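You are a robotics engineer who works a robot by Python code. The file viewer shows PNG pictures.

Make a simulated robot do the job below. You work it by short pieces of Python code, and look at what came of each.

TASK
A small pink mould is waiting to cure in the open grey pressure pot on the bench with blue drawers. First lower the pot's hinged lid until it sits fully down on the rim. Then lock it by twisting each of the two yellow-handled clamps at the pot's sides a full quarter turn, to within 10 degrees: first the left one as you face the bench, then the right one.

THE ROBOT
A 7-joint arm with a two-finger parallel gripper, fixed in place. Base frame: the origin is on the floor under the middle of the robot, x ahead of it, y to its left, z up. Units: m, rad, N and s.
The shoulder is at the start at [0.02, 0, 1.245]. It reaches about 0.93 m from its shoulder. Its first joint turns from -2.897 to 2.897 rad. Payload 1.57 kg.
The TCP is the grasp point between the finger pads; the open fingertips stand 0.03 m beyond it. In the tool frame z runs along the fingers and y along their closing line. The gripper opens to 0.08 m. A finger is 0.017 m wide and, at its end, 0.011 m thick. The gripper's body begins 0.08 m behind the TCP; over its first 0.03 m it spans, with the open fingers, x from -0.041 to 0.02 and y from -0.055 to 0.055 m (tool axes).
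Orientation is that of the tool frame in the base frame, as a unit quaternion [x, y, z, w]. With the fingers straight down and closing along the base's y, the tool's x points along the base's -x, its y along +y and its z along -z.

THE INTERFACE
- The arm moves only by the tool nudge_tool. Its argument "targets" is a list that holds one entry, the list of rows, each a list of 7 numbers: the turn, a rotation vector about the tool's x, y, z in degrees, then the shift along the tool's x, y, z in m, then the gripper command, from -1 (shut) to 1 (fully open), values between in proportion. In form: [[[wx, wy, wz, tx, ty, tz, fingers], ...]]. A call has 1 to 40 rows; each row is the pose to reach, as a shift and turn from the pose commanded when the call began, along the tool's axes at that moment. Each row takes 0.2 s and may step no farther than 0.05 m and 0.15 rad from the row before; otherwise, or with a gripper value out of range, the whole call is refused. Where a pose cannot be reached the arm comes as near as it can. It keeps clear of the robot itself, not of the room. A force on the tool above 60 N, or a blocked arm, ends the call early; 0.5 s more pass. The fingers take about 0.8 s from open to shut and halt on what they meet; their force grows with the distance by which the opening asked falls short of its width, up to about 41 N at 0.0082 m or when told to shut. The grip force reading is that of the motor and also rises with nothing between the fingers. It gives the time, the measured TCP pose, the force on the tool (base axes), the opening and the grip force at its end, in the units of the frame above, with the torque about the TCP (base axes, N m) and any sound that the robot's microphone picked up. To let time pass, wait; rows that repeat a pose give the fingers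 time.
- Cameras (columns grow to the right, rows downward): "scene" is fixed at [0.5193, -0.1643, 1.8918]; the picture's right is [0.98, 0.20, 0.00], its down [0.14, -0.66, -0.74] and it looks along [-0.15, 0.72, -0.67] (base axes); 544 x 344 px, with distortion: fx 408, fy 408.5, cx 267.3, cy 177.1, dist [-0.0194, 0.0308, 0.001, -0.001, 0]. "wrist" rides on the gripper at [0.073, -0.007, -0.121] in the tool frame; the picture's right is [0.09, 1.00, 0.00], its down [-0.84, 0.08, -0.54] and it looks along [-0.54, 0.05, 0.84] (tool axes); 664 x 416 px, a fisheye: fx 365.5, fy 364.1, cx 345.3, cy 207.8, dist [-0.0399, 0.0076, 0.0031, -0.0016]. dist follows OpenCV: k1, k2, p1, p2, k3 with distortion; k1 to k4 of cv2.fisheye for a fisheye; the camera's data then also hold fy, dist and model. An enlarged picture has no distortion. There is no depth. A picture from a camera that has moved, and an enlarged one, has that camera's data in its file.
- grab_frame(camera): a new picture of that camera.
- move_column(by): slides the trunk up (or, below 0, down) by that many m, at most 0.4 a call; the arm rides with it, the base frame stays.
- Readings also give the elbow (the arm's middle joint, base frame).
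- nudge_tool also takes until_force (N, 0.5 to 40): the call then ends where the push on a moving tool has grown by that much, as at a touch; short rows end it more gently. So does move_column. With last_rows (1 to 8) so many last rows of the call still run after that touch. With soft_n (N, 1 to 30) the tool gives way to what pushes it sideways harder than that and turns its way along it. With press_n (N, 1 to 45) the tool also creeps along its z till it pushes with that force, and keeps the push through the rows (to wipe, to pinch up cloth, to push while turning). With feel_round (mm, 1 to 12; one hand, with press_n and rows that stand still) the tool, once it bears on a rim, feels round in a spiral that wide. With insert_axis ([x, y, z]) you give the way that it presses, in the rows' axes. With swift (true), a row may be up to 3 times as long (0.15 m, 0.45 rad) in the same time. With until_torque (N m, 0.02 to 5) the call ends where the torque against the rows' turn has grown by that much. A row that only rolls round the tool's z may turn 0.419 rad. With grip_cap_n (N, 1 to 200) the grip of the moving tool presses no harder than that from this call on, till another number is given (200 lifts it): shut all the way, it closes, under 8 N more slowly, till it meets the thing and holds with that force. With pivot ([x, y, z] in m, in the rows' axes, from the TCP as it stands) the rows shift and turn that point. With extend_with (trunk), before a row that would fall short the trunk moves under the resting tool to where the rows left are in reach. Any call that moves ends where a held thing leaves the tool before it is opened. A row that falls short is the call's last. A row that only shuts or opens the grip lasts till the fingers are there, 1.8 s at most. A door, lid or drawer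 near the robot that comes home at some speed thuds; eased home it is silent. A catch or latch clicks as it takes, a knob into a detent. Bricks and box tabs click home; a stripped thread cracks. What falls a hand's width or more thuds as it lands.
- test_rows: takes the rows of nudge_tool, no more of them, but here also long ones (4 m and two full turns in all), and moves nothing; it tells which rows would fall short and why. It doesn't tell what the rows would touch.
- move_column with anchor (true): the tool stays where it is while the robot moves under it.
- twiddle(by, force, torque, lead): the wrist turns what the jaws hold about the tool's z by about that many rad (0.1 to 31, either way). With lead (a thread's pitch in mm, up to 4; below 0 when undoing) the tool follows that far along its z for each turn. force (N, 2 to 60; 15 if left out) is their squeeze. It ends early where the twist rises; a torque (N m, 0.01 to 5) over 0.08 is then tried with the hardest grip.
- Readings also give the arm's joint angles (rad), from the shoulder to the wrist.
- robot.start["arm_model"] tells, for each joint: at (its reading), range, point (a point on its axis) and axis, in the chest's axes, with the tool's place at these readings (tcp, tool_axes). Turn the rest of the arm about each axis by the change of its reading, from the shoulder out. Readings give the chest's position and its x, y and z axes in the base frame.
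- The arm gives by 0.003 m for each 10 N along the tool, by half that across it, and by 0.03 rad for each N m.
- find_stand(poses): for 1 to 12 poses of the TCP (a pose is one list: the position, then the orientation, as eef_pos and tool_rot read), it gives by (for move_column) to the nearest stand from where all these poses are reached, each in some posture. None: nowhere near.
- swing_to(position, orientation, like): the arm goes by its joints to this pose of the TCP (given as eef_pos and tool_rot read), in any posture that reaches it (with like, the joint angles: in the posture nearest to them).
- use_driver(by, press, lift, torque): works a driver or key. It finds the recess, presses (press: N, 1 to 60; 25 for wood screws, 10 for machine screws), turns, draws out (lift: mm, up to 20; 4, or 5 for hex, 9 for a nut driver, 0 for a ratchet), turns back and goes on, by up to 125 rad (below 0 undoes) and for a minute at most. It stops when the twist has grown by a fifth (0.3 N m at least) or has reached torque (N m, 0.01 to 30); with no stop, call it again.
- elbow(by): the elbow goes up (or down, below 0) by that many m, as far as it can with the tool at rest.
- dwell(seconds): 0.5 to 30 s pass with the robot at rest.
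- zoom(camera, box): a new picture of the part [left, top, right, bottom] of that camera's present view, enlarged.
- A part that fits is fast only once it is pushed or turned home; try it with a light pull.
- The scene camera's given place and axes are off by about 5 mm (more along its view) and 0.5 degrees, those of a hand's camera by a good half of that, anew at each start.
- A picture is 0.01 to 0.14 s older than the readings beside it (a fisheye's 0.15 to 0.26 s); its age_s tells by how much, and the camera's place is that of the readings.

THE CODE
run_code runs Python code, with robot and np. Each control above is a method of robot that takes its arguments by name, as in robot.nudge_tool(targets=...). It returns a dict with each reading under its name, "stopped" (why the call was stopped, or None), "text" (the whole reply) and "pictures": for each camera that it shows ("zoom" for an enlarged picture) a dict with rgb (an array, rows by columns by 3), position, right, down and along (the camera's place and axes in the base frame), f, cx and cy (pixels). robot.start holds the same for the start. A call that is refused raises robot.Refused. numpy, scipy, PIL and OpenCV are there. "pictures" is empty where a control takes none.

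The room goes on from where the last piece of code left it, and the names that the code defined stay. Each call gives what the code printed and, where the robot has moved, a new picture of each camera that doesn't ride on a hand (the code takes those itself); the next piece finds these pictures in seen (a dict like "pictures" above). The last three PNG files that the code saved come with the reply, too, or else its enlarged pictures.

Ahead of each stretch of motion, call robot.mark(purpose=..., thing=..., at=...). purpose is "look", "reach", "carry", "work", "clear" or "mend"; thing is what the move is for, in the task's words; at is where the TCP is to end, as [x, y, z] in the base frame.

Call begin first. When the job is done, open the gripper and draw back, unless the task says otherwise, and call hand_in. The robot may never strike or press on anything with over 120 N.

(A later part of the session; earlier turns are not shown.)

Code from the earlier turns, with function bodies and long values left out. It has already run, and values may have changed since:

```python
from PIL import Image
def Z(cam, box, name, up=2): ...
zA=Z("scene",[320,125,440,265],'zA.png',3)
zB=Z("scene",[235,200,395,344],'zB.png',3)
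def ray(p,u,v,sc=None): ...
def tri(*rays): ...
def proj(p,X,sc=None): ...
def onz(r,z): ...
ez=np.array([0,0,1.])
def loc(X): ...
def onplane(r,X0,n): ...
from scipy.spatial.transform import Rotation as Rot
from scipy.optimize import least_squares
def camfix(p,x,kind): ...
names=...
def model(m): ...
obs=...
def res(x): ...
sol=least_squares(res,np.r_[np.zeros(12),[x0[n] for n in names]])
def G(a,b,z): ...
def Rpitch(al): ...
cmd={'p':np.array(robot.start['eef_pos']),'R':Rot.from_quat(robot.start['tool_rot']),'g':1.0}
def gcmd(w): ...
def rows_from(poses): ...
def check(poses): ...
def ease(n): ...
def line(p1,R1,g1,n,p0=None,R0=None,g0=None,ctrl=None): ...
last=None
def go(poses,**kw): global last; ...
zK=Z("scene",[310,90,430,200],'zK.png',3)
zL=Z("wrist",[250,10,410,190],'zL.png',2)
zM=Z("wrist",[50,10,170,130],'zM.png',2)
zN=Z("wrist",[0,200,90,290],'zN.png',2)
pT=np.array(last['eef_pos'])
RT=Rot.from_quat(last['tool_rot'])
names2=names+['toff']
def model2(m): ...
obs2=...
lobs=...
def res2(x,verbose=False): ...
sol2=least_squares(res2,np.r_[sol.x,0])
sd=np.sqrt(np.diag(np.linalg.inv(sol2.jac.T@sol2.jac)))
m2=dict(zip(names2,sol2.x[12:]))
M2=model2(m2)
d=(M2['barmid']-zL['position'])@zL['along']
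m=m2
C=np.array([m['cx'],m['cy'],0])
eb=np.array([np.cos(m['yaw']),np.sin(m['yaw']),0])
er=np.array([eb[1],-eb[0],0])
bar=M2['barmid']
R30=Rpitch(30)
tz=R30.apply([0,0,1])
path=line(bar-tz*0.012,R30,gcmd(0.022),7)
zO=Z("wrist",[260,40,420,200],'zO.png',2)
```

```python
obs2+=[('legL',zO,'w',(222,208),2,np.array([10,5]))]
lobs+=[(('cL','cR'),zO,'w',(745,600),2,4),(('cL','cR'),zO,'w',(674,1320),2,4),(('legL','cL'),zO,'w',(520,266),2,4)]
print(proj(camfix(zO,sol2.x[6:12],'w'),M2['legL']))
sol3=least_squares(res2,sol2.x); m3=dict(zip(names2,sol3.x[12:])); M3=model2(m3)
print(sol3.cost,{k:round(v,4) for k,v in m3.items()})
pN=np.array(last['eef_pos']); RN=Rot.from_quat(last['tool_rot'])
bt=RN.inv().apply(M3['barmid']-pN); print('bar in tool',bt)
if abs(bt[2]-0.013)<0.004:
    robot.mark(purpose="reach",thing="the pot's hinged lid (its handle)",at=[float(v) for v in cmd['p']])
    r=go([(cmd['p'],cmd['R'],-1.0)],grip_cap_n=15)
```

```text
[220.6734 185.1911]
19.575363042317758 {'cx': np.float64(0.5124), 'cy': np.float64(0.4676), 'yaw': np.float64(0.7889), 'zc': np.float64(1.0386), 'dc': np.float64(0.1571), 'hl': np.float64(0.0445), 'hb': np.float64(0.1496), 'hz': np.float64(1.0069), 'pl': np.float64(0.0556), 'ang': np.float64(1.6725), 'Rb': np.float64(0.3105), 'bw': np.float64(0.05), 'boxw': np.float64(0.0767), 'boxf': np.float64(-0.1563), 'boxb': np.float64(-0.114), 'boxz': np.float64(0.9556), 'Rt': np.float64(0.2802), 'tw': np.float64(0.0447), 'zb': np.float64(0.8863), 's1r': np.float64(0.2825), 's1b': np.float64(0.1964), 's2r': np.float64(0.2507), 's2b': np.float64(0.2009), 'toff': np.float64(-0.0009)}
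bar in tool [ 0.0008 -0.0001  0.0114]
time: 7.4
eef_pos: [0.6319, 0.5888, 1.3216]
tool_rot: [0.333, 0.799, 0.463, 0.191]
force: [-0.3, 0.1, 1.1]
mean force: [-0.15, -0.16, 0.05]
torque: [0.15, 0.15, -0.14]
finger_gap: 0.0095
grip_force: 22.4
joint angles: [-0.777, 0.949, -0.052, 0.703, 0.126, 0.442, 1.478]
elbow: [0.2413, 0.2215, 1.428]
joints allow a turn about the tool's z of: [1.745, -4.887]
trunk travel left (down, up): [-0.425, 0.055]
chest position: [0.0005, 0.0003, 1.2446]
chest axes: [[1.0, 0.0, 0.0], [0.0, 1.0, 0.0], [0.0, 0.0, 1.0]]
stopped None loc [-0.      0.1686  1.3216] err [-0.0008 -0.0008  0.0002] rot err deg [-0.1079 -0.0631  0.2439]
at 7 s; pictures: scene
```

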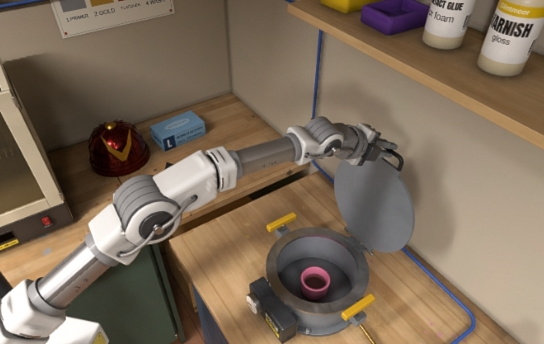

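```python
Hb,Hz=0.1488,1.0055
b0=loc(cmd['p']+cmd['R'].apply([0,0,0.012])); print(b0)
Rr=np.hypot(b0[1]-Hb,b0[2]-Hz); a0=np.degrees(np.arctan2(b0[2]-Hz,Hb-b0[1])); print(Rr,a0)
def arcpose(a,dR=0,g=-1.0):
    R=Rpitch(20+10*a/a0); ar=np.radians(a)
    return (G(b0[0],Hb-(Rr+dR)*np.cos(ar),Hz+(Rr+dR)*np.sin(ar))-R.apply([0,0,0.012]),R,g)
robot.mark(purpose="work",thing="the pot's hinged lid",at=[float(v) for v in arcpose(0)[0]])
path=[arcpose(a0+(40-a0)*s) for s in ease(16)]; print(check(path))
r=go(path)
def floc(r,key='force'):
    f=np.array(r[key]); return np.array([f@er,f@eb,f[2]])
print('force local',floc(r))
w2=robot.grab_frame(camera="wrist")['pictures']['wrist']; Image.fromarray(w2['rgb']).resize((1328,832),Image.LANCZOS).save('w2.png')
zQ=Z("scene",[220,130,420,344],'zQ.png',2)
```

```text
[-0.      0.1801  1.3154]
0.3114837409080281 95.76749000444364
(16, np.float64(0.0297), 0.0099)
time: 10.9
eef_pos: [0.44, 0.397, 1.2129]
tool_rot: [0.321, 0.772, 0.508, 0.209]
force: [-1.1, -0.4, 6.4]
torque: [0.25, 0.01, 0.04]
finger_gap: 0.0096
grip_force: 22.8
joint angles: [-0.497, 0.374, 0.278, 2.206, 0.023, -0.586, 1.449]
elbow: [0.1592, 0.0871, 1.5688]
joints allow a turn about the tool's z of: [3.665, -5.934]
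trunk travel left (down, up): [-0.425, 0.055]
chest position: [0.0002, -0.0001, 1.2446]
chest axes: [[1.0, 0.0, 0.0003], [0.0, 1.0, 0.0004], [-0.0003, -0.0004, 1.0]]
stopped None loc [-0.0002 -0.1027  1.2129] err [-0.0015 -0.0012  0.0023] rot err deg [-0.7876  0.0276  0.203 ]
force local [-0.4955 -1.0604  6.4   ]
zQ.png {'position': array([ 0.5193, -0.1643,  1.8918]), 'right': array([0.9793, 0.2023, 0.    ]), 'down': array([ 0.1363, -0.6599, -0.7389]), 'along': array([-0.1494,  0.7236, -0.6738]), 'f': 657.9, 'cx': 186.5, 'cy': 76.1, 'age_s': 0.106, 'up': 2} (346, 544, 3)
at 11 s; pictures: scene, w2.png, zQ.png
```

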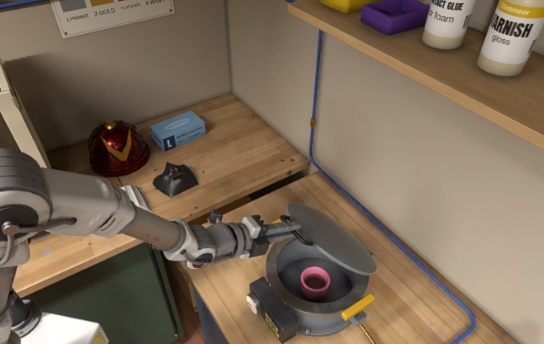

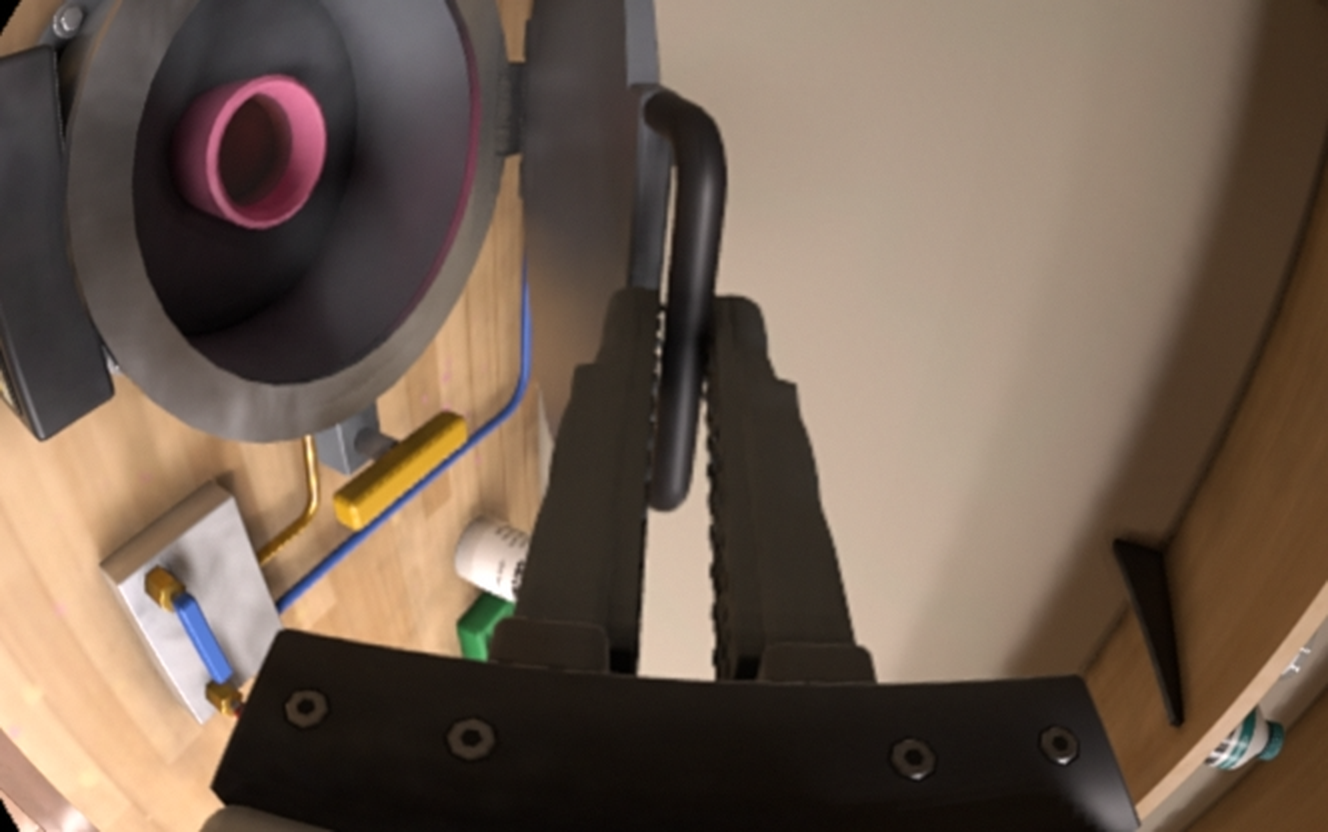

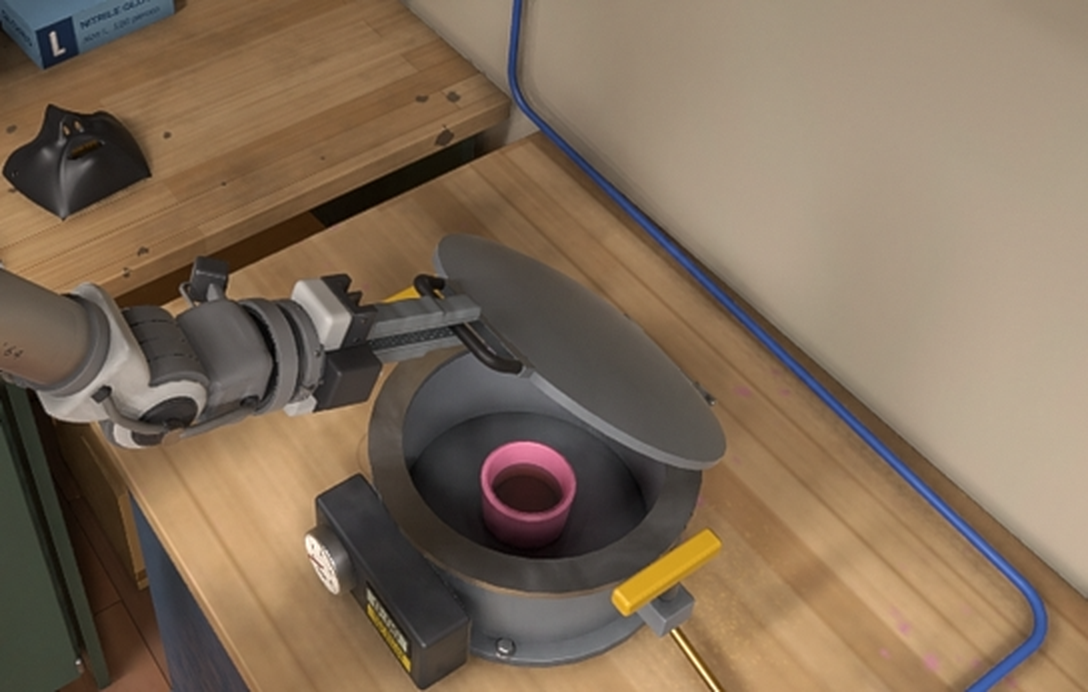

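```python
zR=Z("wrist",[150,190,250,280],'zR.png',2)
robot.mark(purpose="work",thing="the pot's hinged lid",at=[float(v) for v in arcpose(0)[0]])
path=[arcpose(40+(2.5-40)*s,dR=0.001*s) for s in ease(13)]; print(check(path))
r=go(path)
print('force local',floc(r))
w3=robot.grab_frame(camera="wrist")['pictures']['wrist']; Image.fromarray(w3['rgb']).resize((1328,832),Image.LANCZOS).save('w3.png')
zS=Z("scene",[235,200,395,344],'zS.png',3)
```

```text
zR.png {'position': array([0.3101, 0.3681, 1.2564]), 'right': array([0.2146, 0.3435, 0.9143]), 'down': array([ 0.2628, -0.9219,  0.2847]), 'along': array([ 0.9407,  0.1792, -0.2881]), 'f': 1937.7, 'cx': 1182.4, 'cy': 165.6, 'age_s': 0.236, 'up': 2} (664, 664, 3)
(13, np.float64(0.0247), 0.0082)
time: 13.8
eef_pos: [0.3886, 0.3457, 1.0218]
tool_rot: [0.312, 0.758, 0.529, 0.22]
force: [-0.3, 0.3, 2.4]
torque: [0.1, -0.1, 0.02]
finger_gap: 0.0095
grip_force: 22.6
joint angles: [-0.534, 0.916, 0.19, 2.367, -0.079, -1.335, 1.396]
elbow: [0.2784, 0.1617, 1.438]
joints allow a turn about the tool's z of: [3.316, -4.189]
trunk travel left (down, up): [-0.425, 0.055]
chest position: [-0.0007, -0.0005, 1.2468]
chest axes: [[1.0, 0.0, 0.0001], [0.0, 1.0, 0.0001], [-0.0001, -0.0001, 1.0]]
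stopped None loc [-0.0003 -0.1753  1.0218] err [-0.0007 -0.0003 -0.0015] rot err deg [-0.1638  0.0142 -0.2142]
force local [-0.4243  0.0002  2.4   ]
zS.png {'position': array([ 0.5193, -0.1643,  1.8918]), 'right': array([0.9793, 0.2023, 0.    ]), 'down': array([ 0.1363, -0.6599, -0.7389]), 'along': array([-0.1494,  0.7236, -0.6738]), 'f': 978.2, 'cx': 157.0, 'cy': -54.9, 'age_s': 0.065, 'up': 3} (346, 544, 3)
at 14 s; pictures: scene, zR.png, w3.png, zS.png
```

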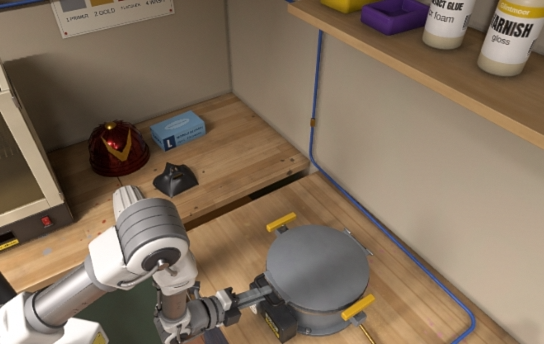

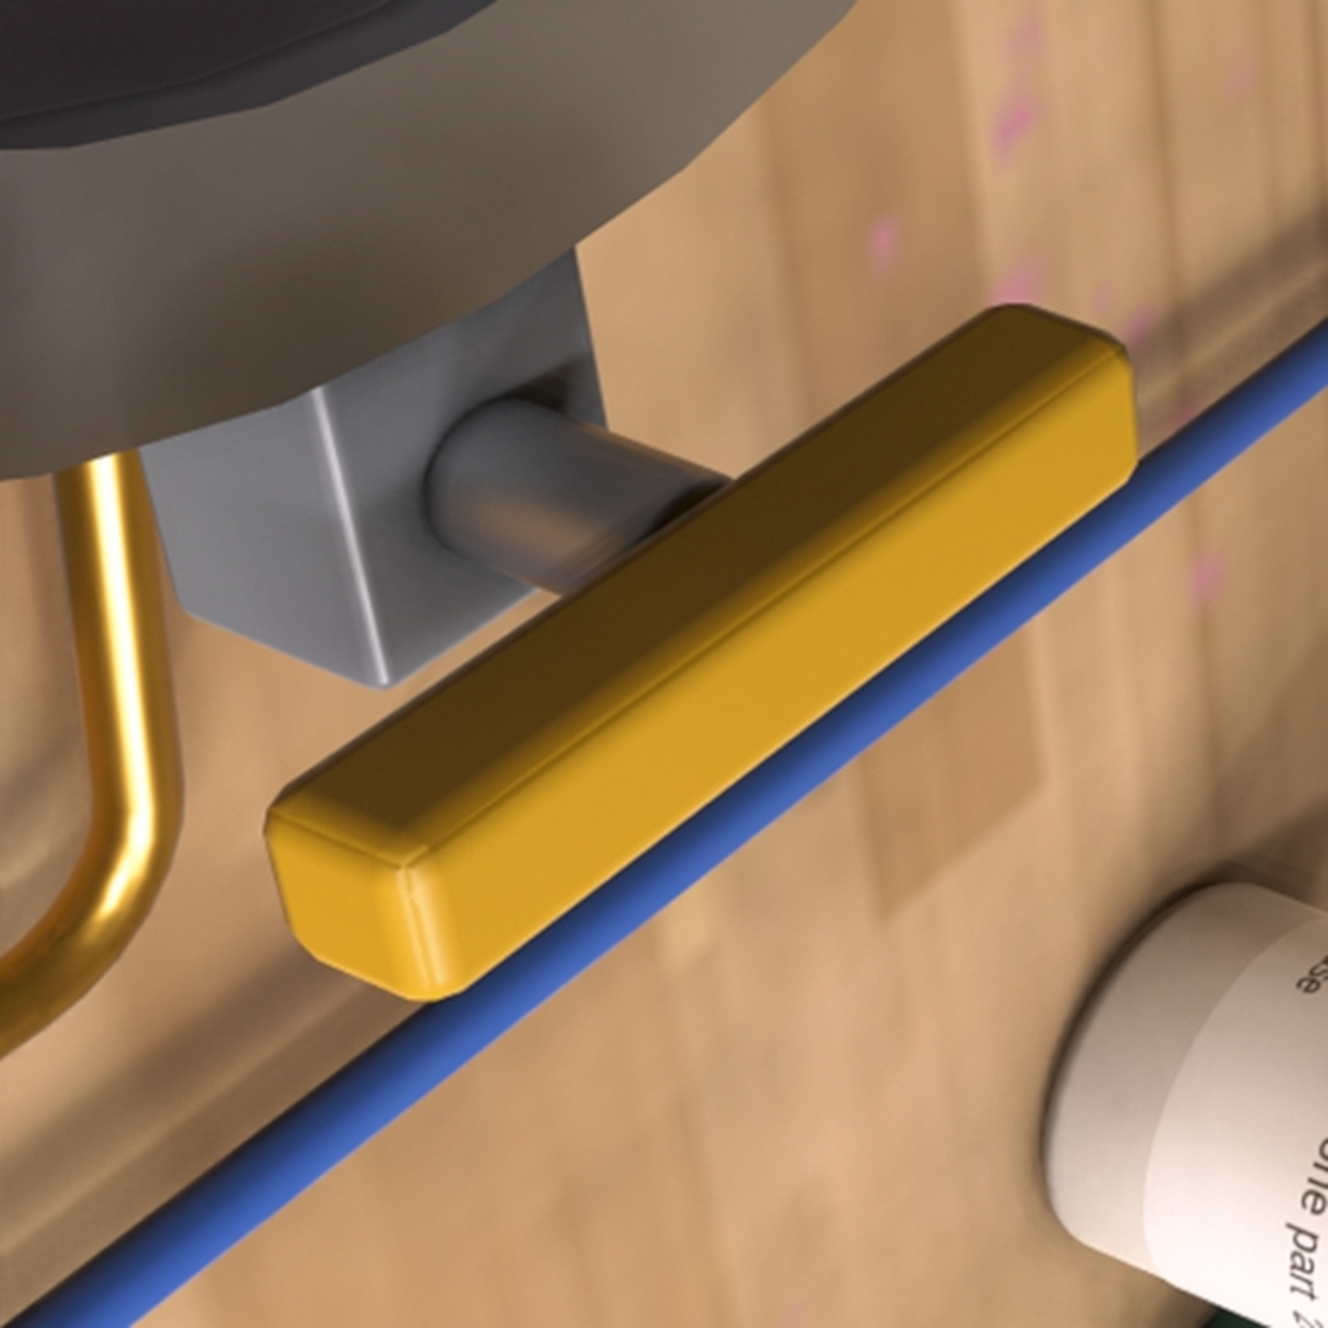

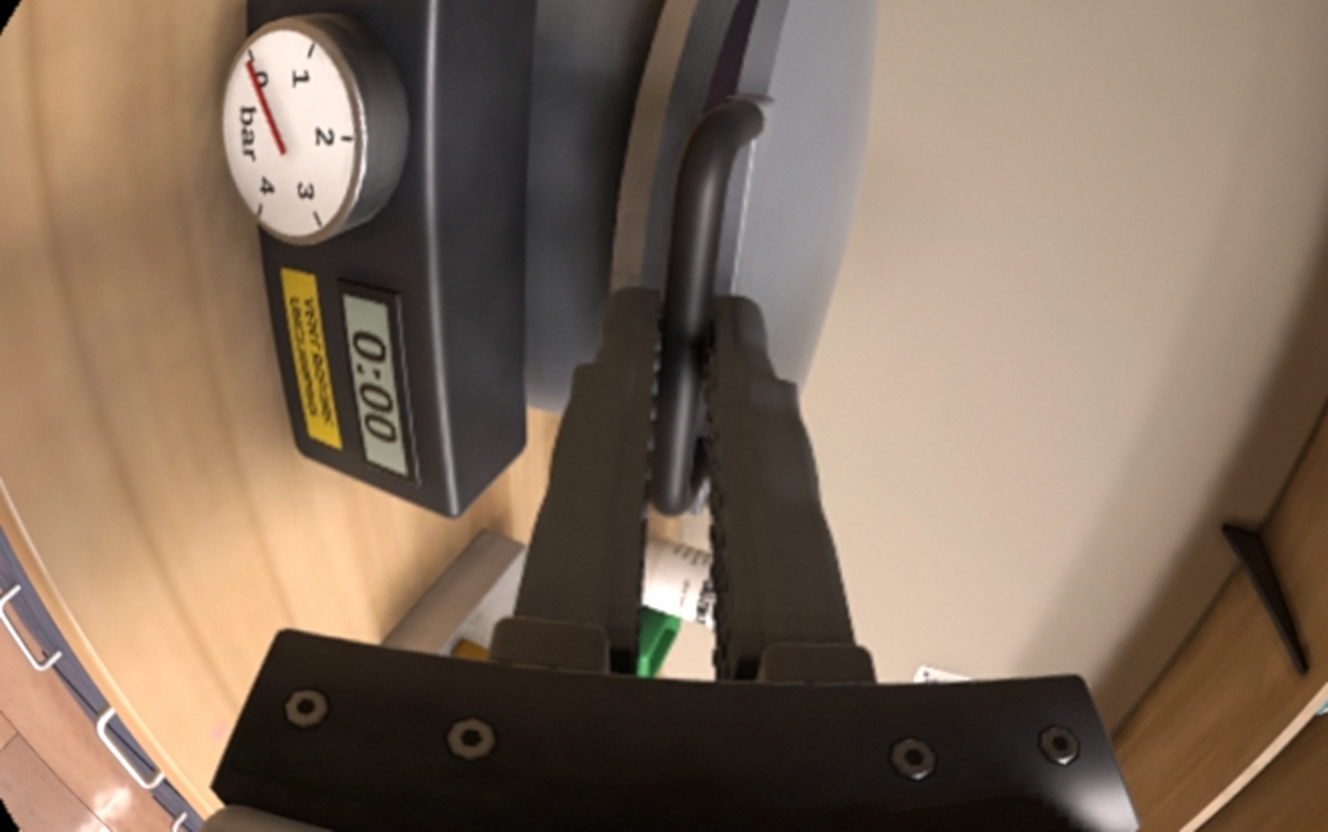

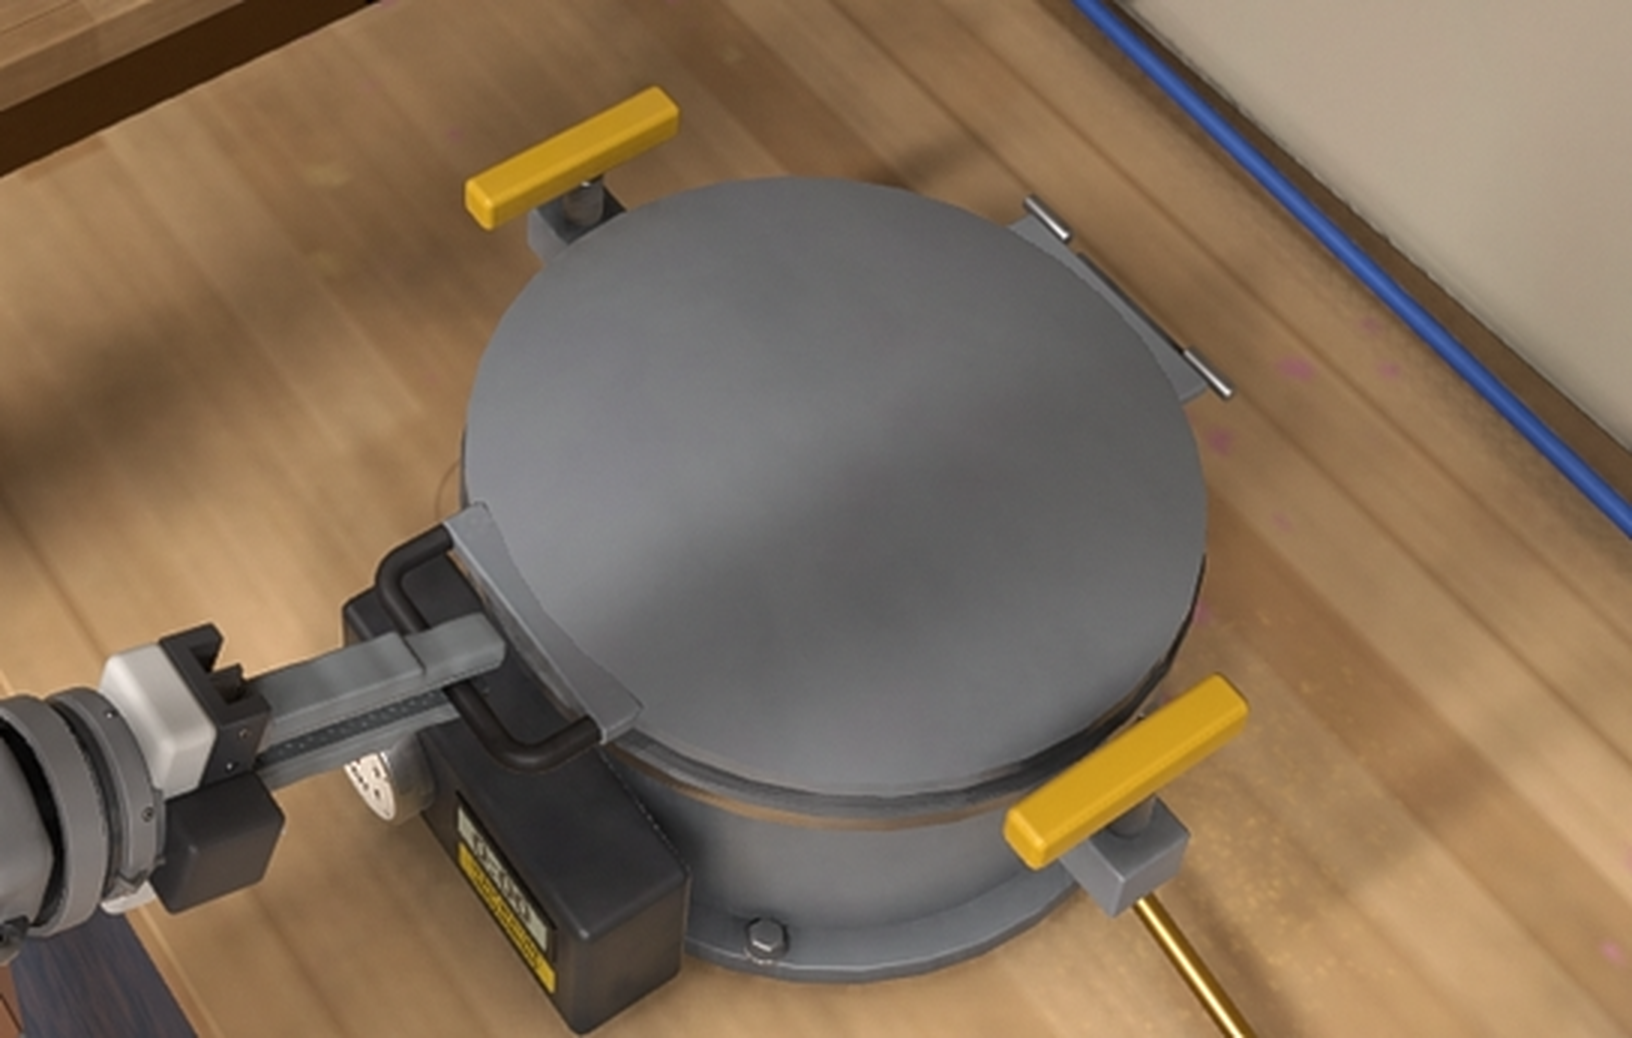

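```python
robot.mark(purpose="work",thing="the pot's hinged lid",at=[float(v) for v in arcpose(0)[0]])
path=[arcpose(a,dR=0.001) for a in np.linspace(2.5,-1.5,9)[1:]]; print(check(path))
r=go(path,until_force=7)
print('force local',floc(r))
w4=robot.grab_frame(camera="wrist")['pictures']['wrist']; Image.fromarray(w4['rgb']).resize((1328,832),Image.LANCZOS).save('w4.png')
zT=Z("scene",[235,200,395,344],'zT.png',3)
zU=Z("wrist",[290,0,430,140],'zU.png',2)
```

```text
(8, np.float64(0.0027), 0.0009)
time: 15.8
eef_pos: [0.3885, 0.3437, 1.0116]
tool_rot: [0.313, 0.756, 0.531, 0.223]
force: [0.2, 0.6, 1.4]
torque: [0.04, -0.06, -0.03]
finger_gap: 0.0095
grip_force: 22.3
joint angles: [-0.538, 0.963, 0.19, 2.351, -0.072, -1.374, 1.386]
elbow: [0.2861, 0.1697, 1.4258]
joints allow a turn about the tool's z of: [3.316, -4.014]
trunk travel left (down, up): [-0.426, 0.054]
chest position: [-0.0006, -0.0004, 1.2467]
chest axes: [[1.0, 0.0, 0.0], [0.0, 1.0, 0.0], [0.0, 0.0, 1.0]]
stopped in row 7: the force on the tool changed by as much as was asked; the commanded pose now lies on the row's line, as far along as the tool got
stopped stopped in row 7: the force on the tool changed by as much as was asked; the commanded pose now lies on the row's line, as far along as the tool got loc [ 0.001  -0.1768  1.0116] err [-0.0007 -0.0021  0.0102] rot err deg [-0.1234 -0.2843 -0.1879]
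force local [-0.2825  0.5658  1.4   ]
zT.png {'position': array([ 0.5193, -0.1643,  1.8918]), 'right': array([0.9793, 0.2023, 0.    ]), 'down': array([ 0.1363, -0.6599, -0.7389]), 'along': array([-0.1494,  0.7236, -0.6738]), 'f': 978.2, 'cx': 157.0, 'cy': -54.9, 'age_s': 0.076, 'up': 3} (346, 544, 3)
zU.png {'position': array([0.2536, 0.3145, 1.046 ]), 'right': array([0.1696, 0.307 , 0.9365]), 'down': array([ 0.2443, -0.9337,  0.2618]), 'along': array([ 0.9548,  0.1843, -0.2334]), 'f': 1383.8, 'cx': 265.1, 'cy': 924.7, 'age_s': 0.238, 'up': 2} (664, 664, 3)
at 16 s; pictures: scene, w4.png, zT.png, zU.png
```

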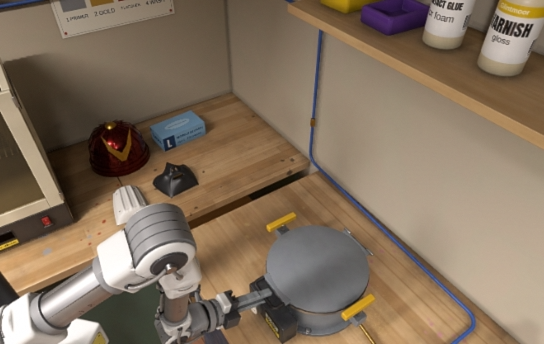

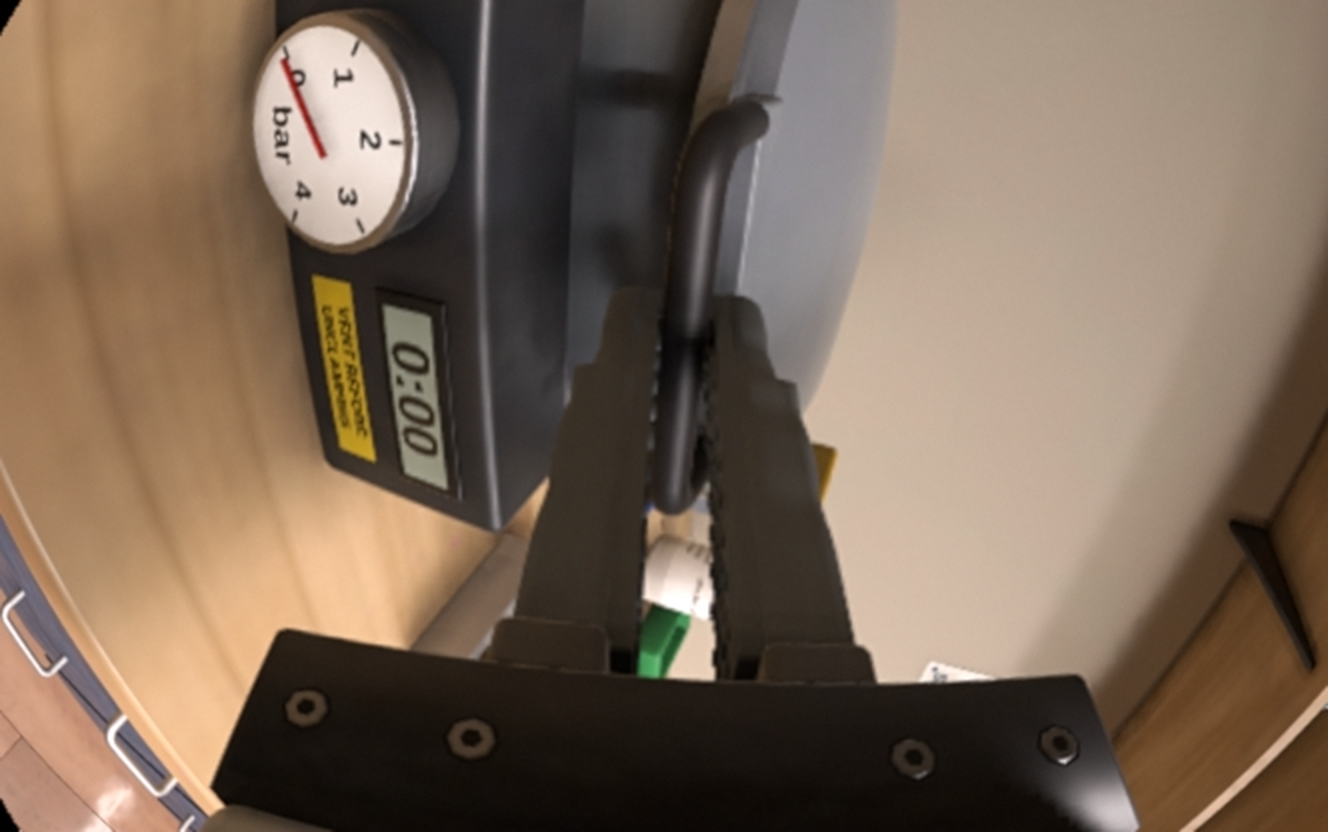

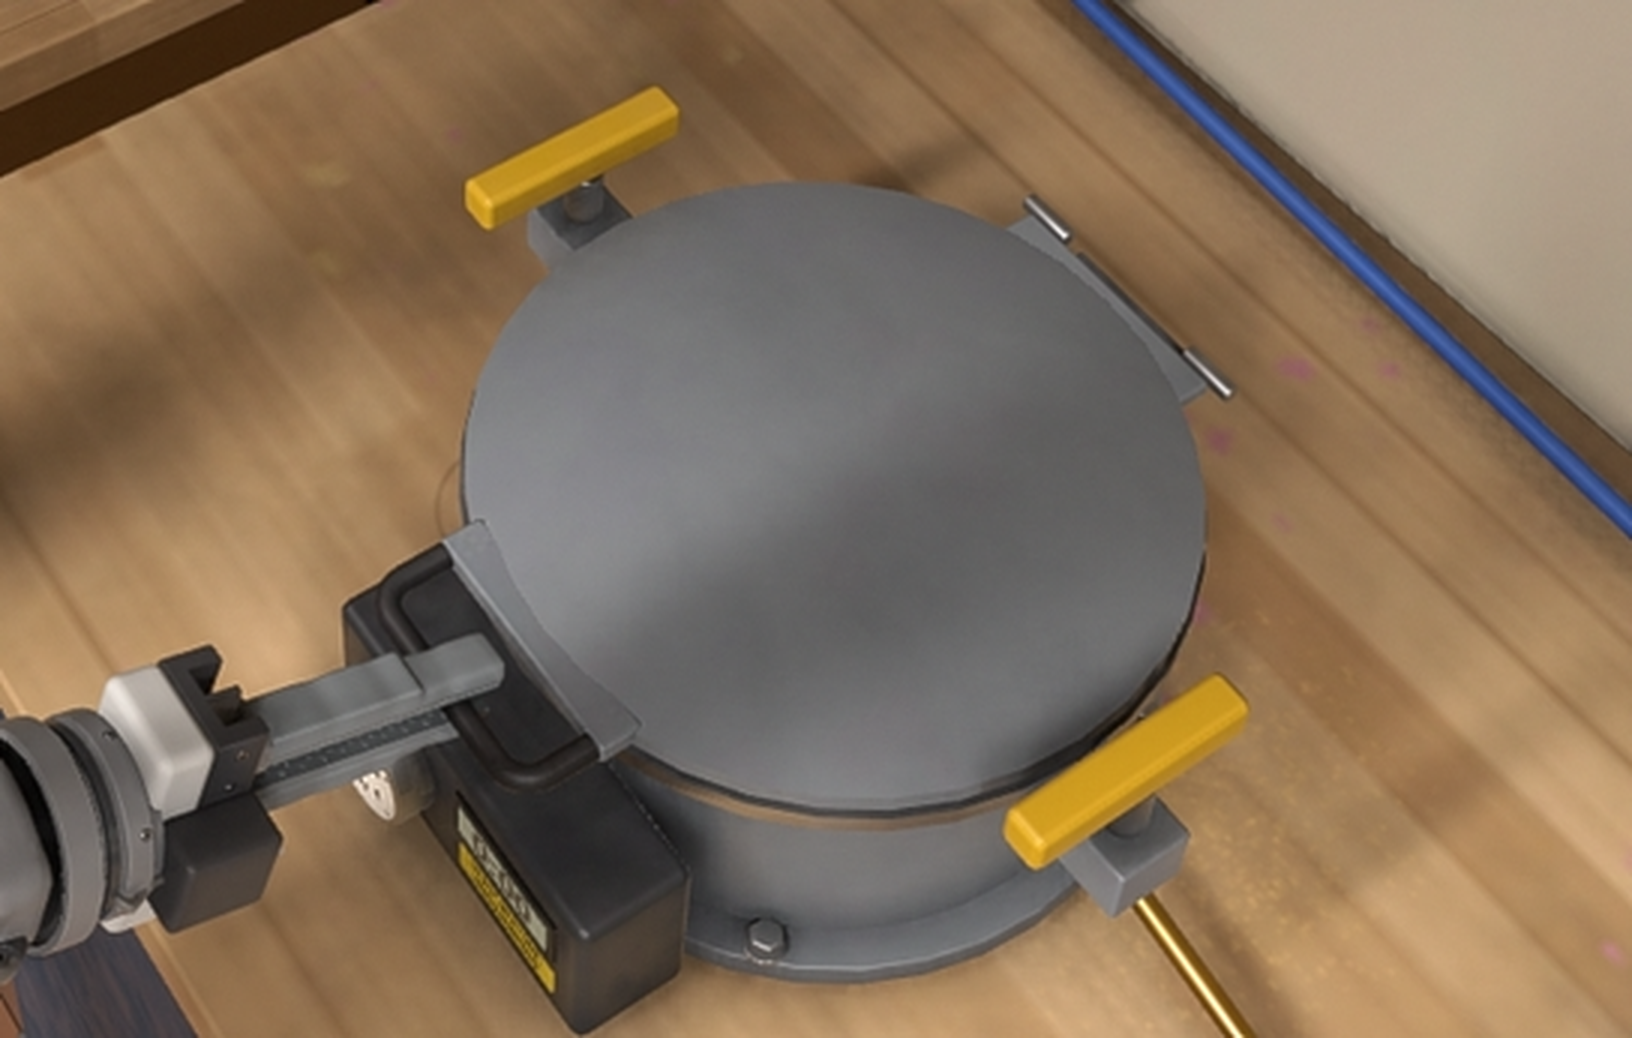

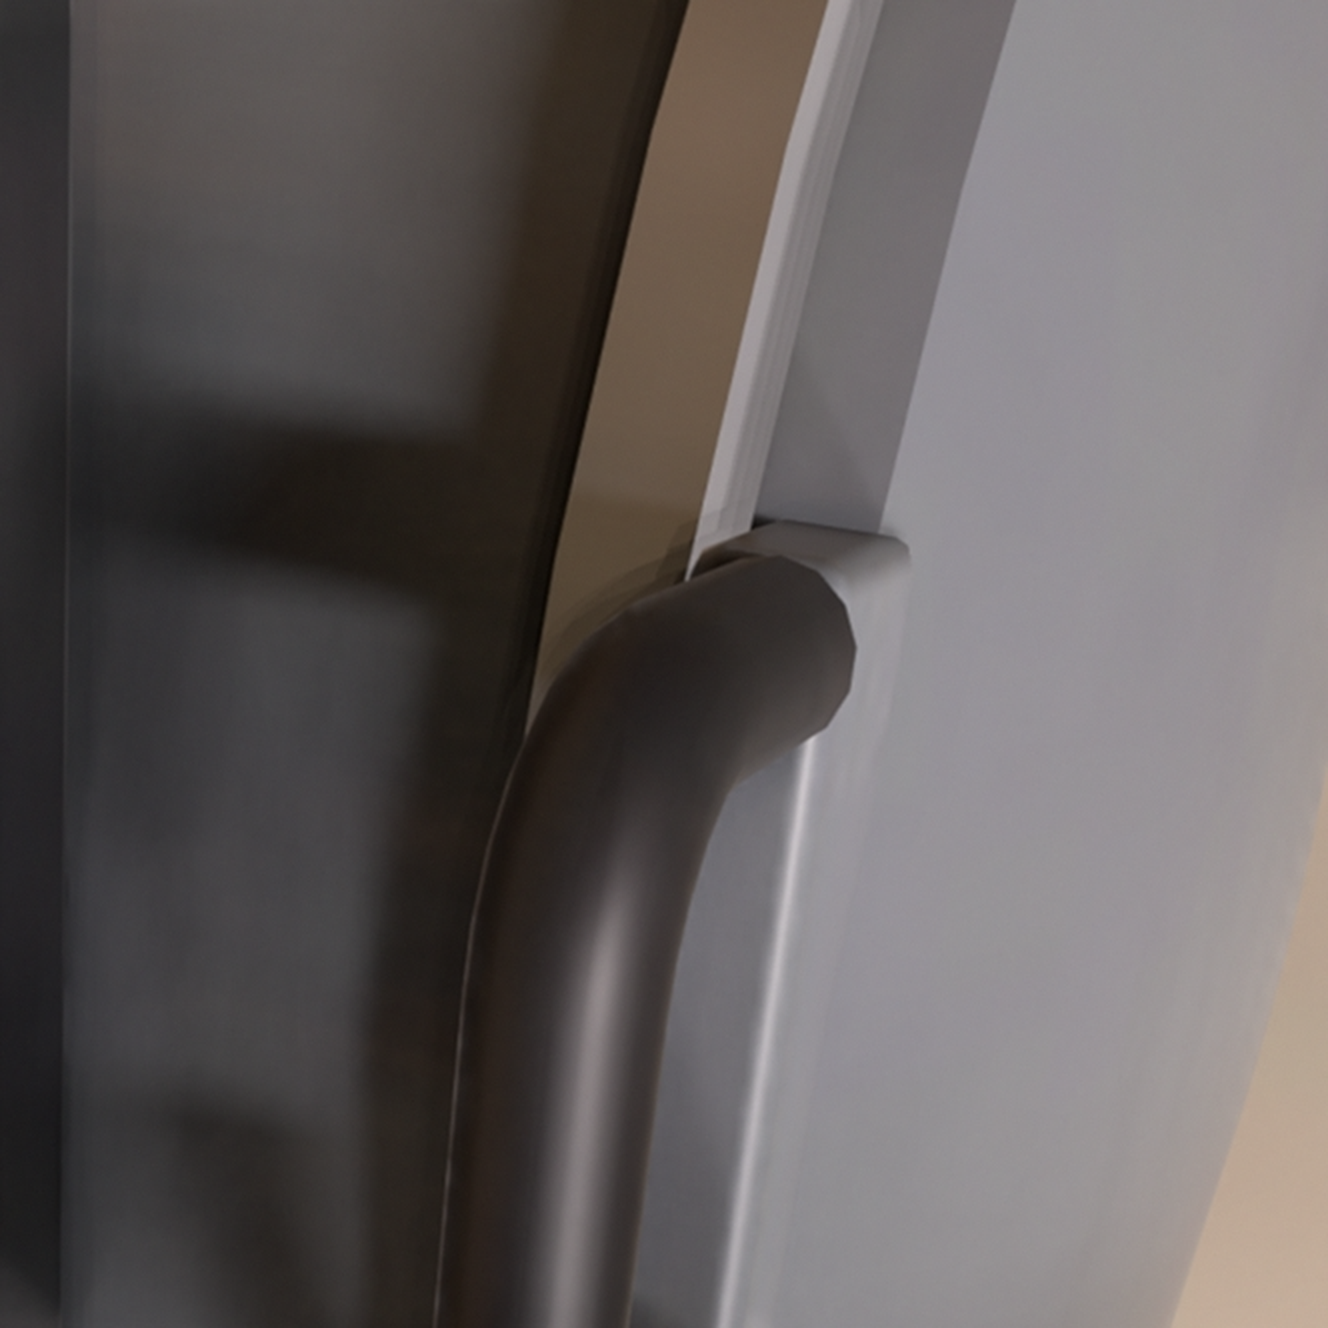

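```python
zV=Z("scene",[285,285,350,325],'zV.png',3)
zW=Z("scene",[335,235,385,305],'zW.png',3)
q=camfix(zU,sol3.x[6:12],'w')
# intersect the seam's lines with a cylinder round the pot's axis
def oncyl(r,rad):
    o,d=r; o2=(o-C)[:2]; d2=d[:2]; a=d2@d2; b=2*o2@d2; c=o2@o2-rad**2; t=(-b-np.sqrt(b*b-4*a*c))/(2*a); return o+t*d
qs=camfix(zB,sol3.x[:6],'s')
for z in (0.996,1.0):
    print(z,[round(np.linalg.norm(loc(onz(ray(qs,*uv),z))[:2]),4) for uv in [(461,470),(1206,540),(815,195),(860,815)]])
for rad in (0.135,0.137):
    print(rad,[loc(oncyl(ray(q,u,300),rad)) for u in (611,750,803,937)])
```

```text
zV.png {'position': array([ 0.5193, -0.1643,  1.8918]), 'right': array([0.9793, 0.2023, 0.    ]), 'down': array([ 0.1363, -0.6599, -0.7389]), 'along': array([-0.1494,  0.7236, -0.6738]), 'f': 3403.1, 'cx': -148.2, 'cy': -893.9, 'age_s': 0.076, 'up': 3} (346, 544, 3)
zW.png {'position': array([ 0.5193, -0.1643,  1.8918]), 'right': array([0.9793, 0.2023, 0.    ]), 'down': array([ 0.1363, -0.6599, -0.7389]), 'along': array([-0.1494,  0.7236, -0.6738]), 'f': 2011.8, 'cx': -186.3, 'cy': -285.5, 'age_s': 0.076, 'up': 3} (346, 544, 3)
0.996 [np.float64(0.1309), np.float64(0.1393), np.float64(0.1399), np.float64(0.13)]
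1.0 [np.float64(0.1307), np.float64(0.1386), np.float64(0.1365), np.float64(0.1322)]
0.135 [array([-0.06  , -0.1209,  0.9905]), array([-0.061 , -0.1205,  0.9985]), array([-0.0613, -0.1203,  1.0014]), array([-0.0622, -0.1198,  1.0089])]
0.137 [array([-0.0601, -0.1231,  0.9912]), array([-0.0611, -0.1226,  0.9991]), array([-0.0615, -0.1224,  1.002 ]), array([-0.0623, -0.122 ,  1.0093])]
at 16 s; pictures: zV.png, zW.png
```

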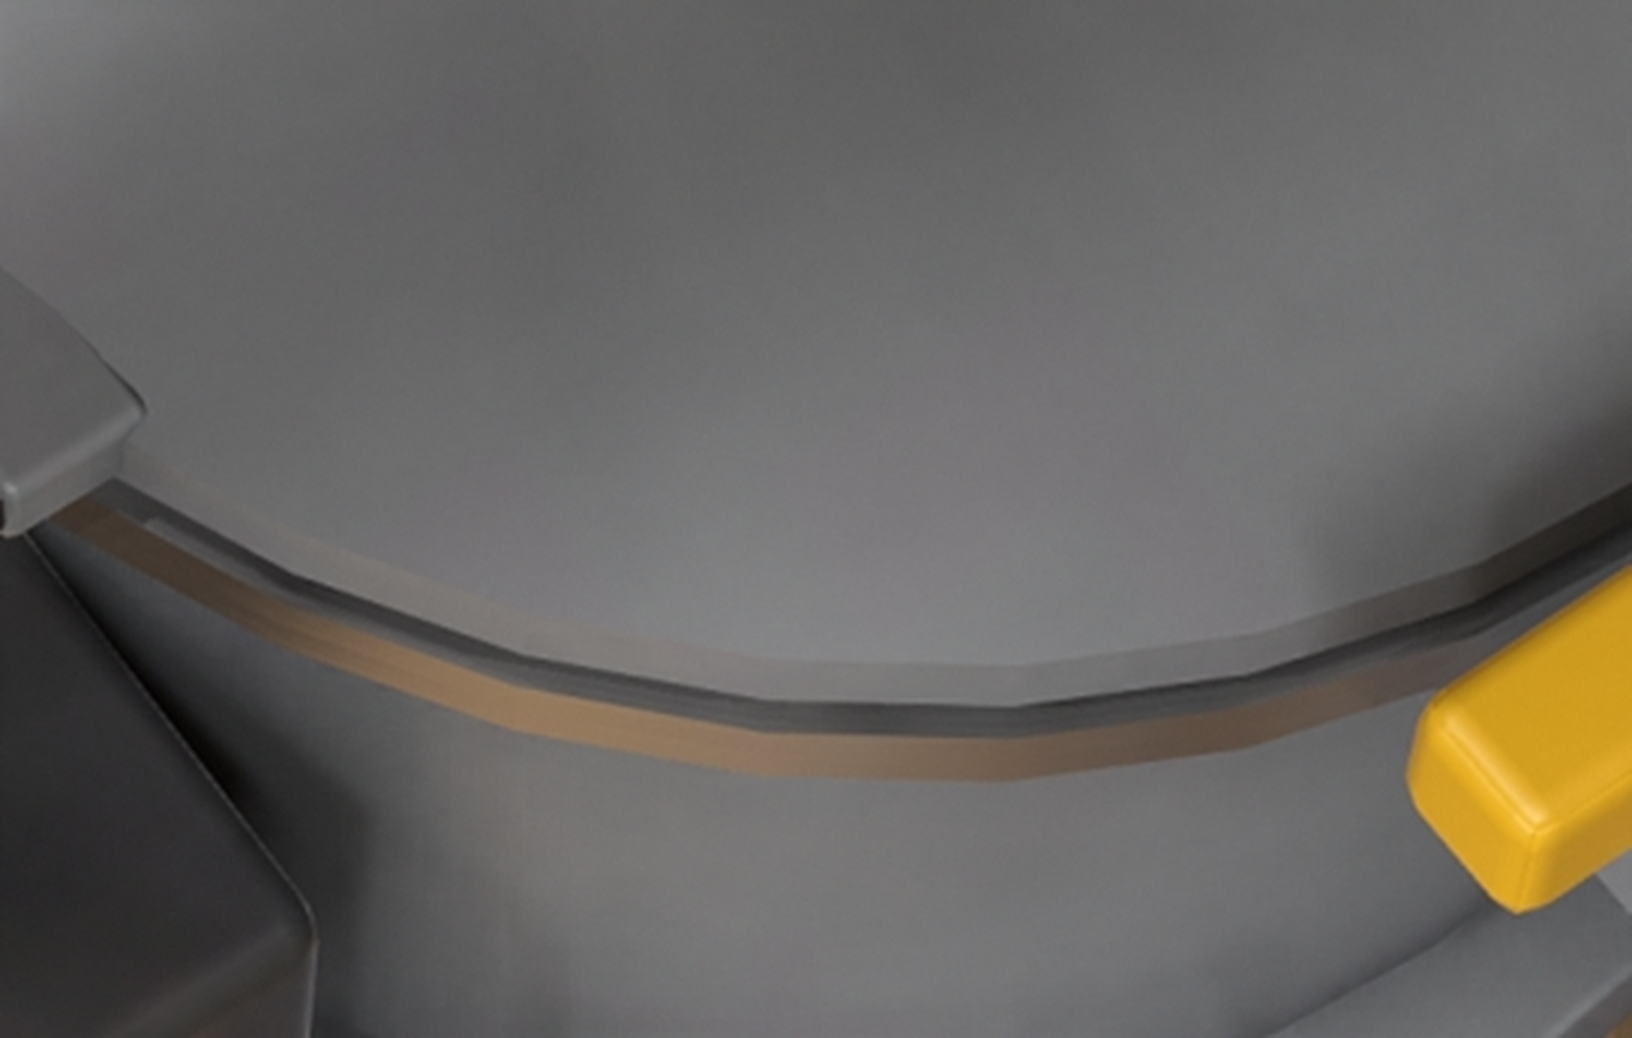

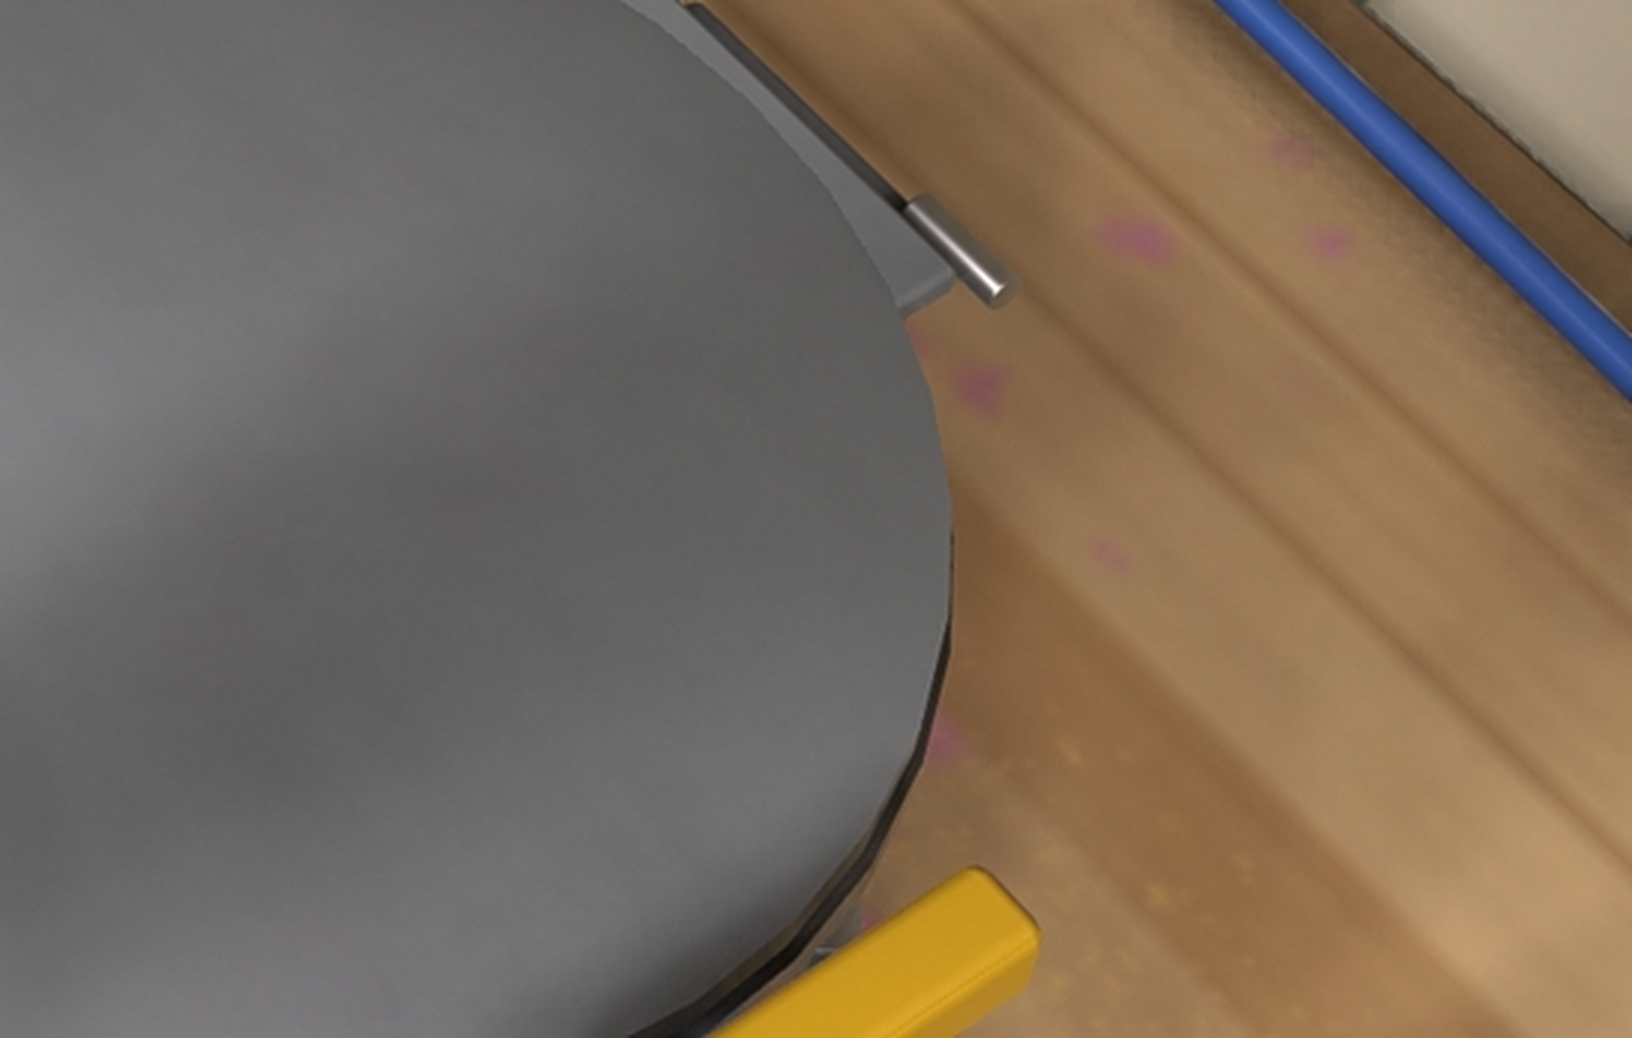

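```python
robot.mark(purpose="work",thing="the pot's hinged lid",at=[float(v) for v in cmd['p']-ez*0.003])
path=[(cmd['p']-ez*d,cmd['R'],-1.0) for d in (0.0015,0.003,0.004)]
r=go(path)
print('force local',floc(r))
zU2=Z("wrist",[290,0,430,140],'zU2.png',2)
zV2=Z("scene",[285,285,350,325],'zV2.png',3)
q=camfix(zU2,sol3.x[6:12],'w')
```

```text
time: 16.5
eef_pos: [0.3885, 0.3436, 1.0115]
tool_rot: [0.313, 0.754, 0.532, 0.224]
force: [-2.4, -0.8, 10.3]
torque: [-0.06, -0.26, -0.04]
finger_gap: 0.0095
grip_force: 22.5
joint angles: [-0.536, 0.969, 0.192, 2.347, -0.073, -1.377, 1.386]
elbow: [0.2881, 0.1687, 1.4236]
joints allow a turn about the tool's z of: [3.316, -4.014]
trunk travel left (down, up): [-0.426, 0.054]
chest position: [-0.0007, 0.0007, 1.2452]
chest axes: [[1.0, 0.0, 0.0007], [0.0, 1.0, 0.0005], [-0.0007, -0.0005, 1.0]]
stopped None loc [ 0.0011 -0.1769  1.0115] err [ 0.     -0.0001  0.0039] rot err deg [-0.2441 -0.1018  0.0364]
force local [-1.1326 -2.2621 10.3   ]
zU2.png {'position': array([0.255 , 0.3151, 1.0449]), 'right': array([0.1681, 0.3042, 0.9377]), 'down': array([ 0.2435, -0.9346,  0.2596]), 'along': array([ 0.9553,  0.1847, -0.2312]), 'f': 1383.8, 'cx': 265.1, 'cy': 924.7, 'age_s': 0.236, 'up': 2} (664, 664, 3)
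zV2.png {'position': array([ 0.5193, -0.1643,  1.8918]), 'right': array([0.9793, 0.2023, 0.    ]), 'down': array([ 0.1363, -0.6599, -0.7389]), 'along': array([-0.1494,  0.7236, -0.6738]), 'f': 3403.1, 'cx': -148.2, 'cy': -893.9, 'age_s': 0.107, 'up': 3} (346, 544, 3)
at 16 s; pictures: scene, zU2.png, zV2.png
```

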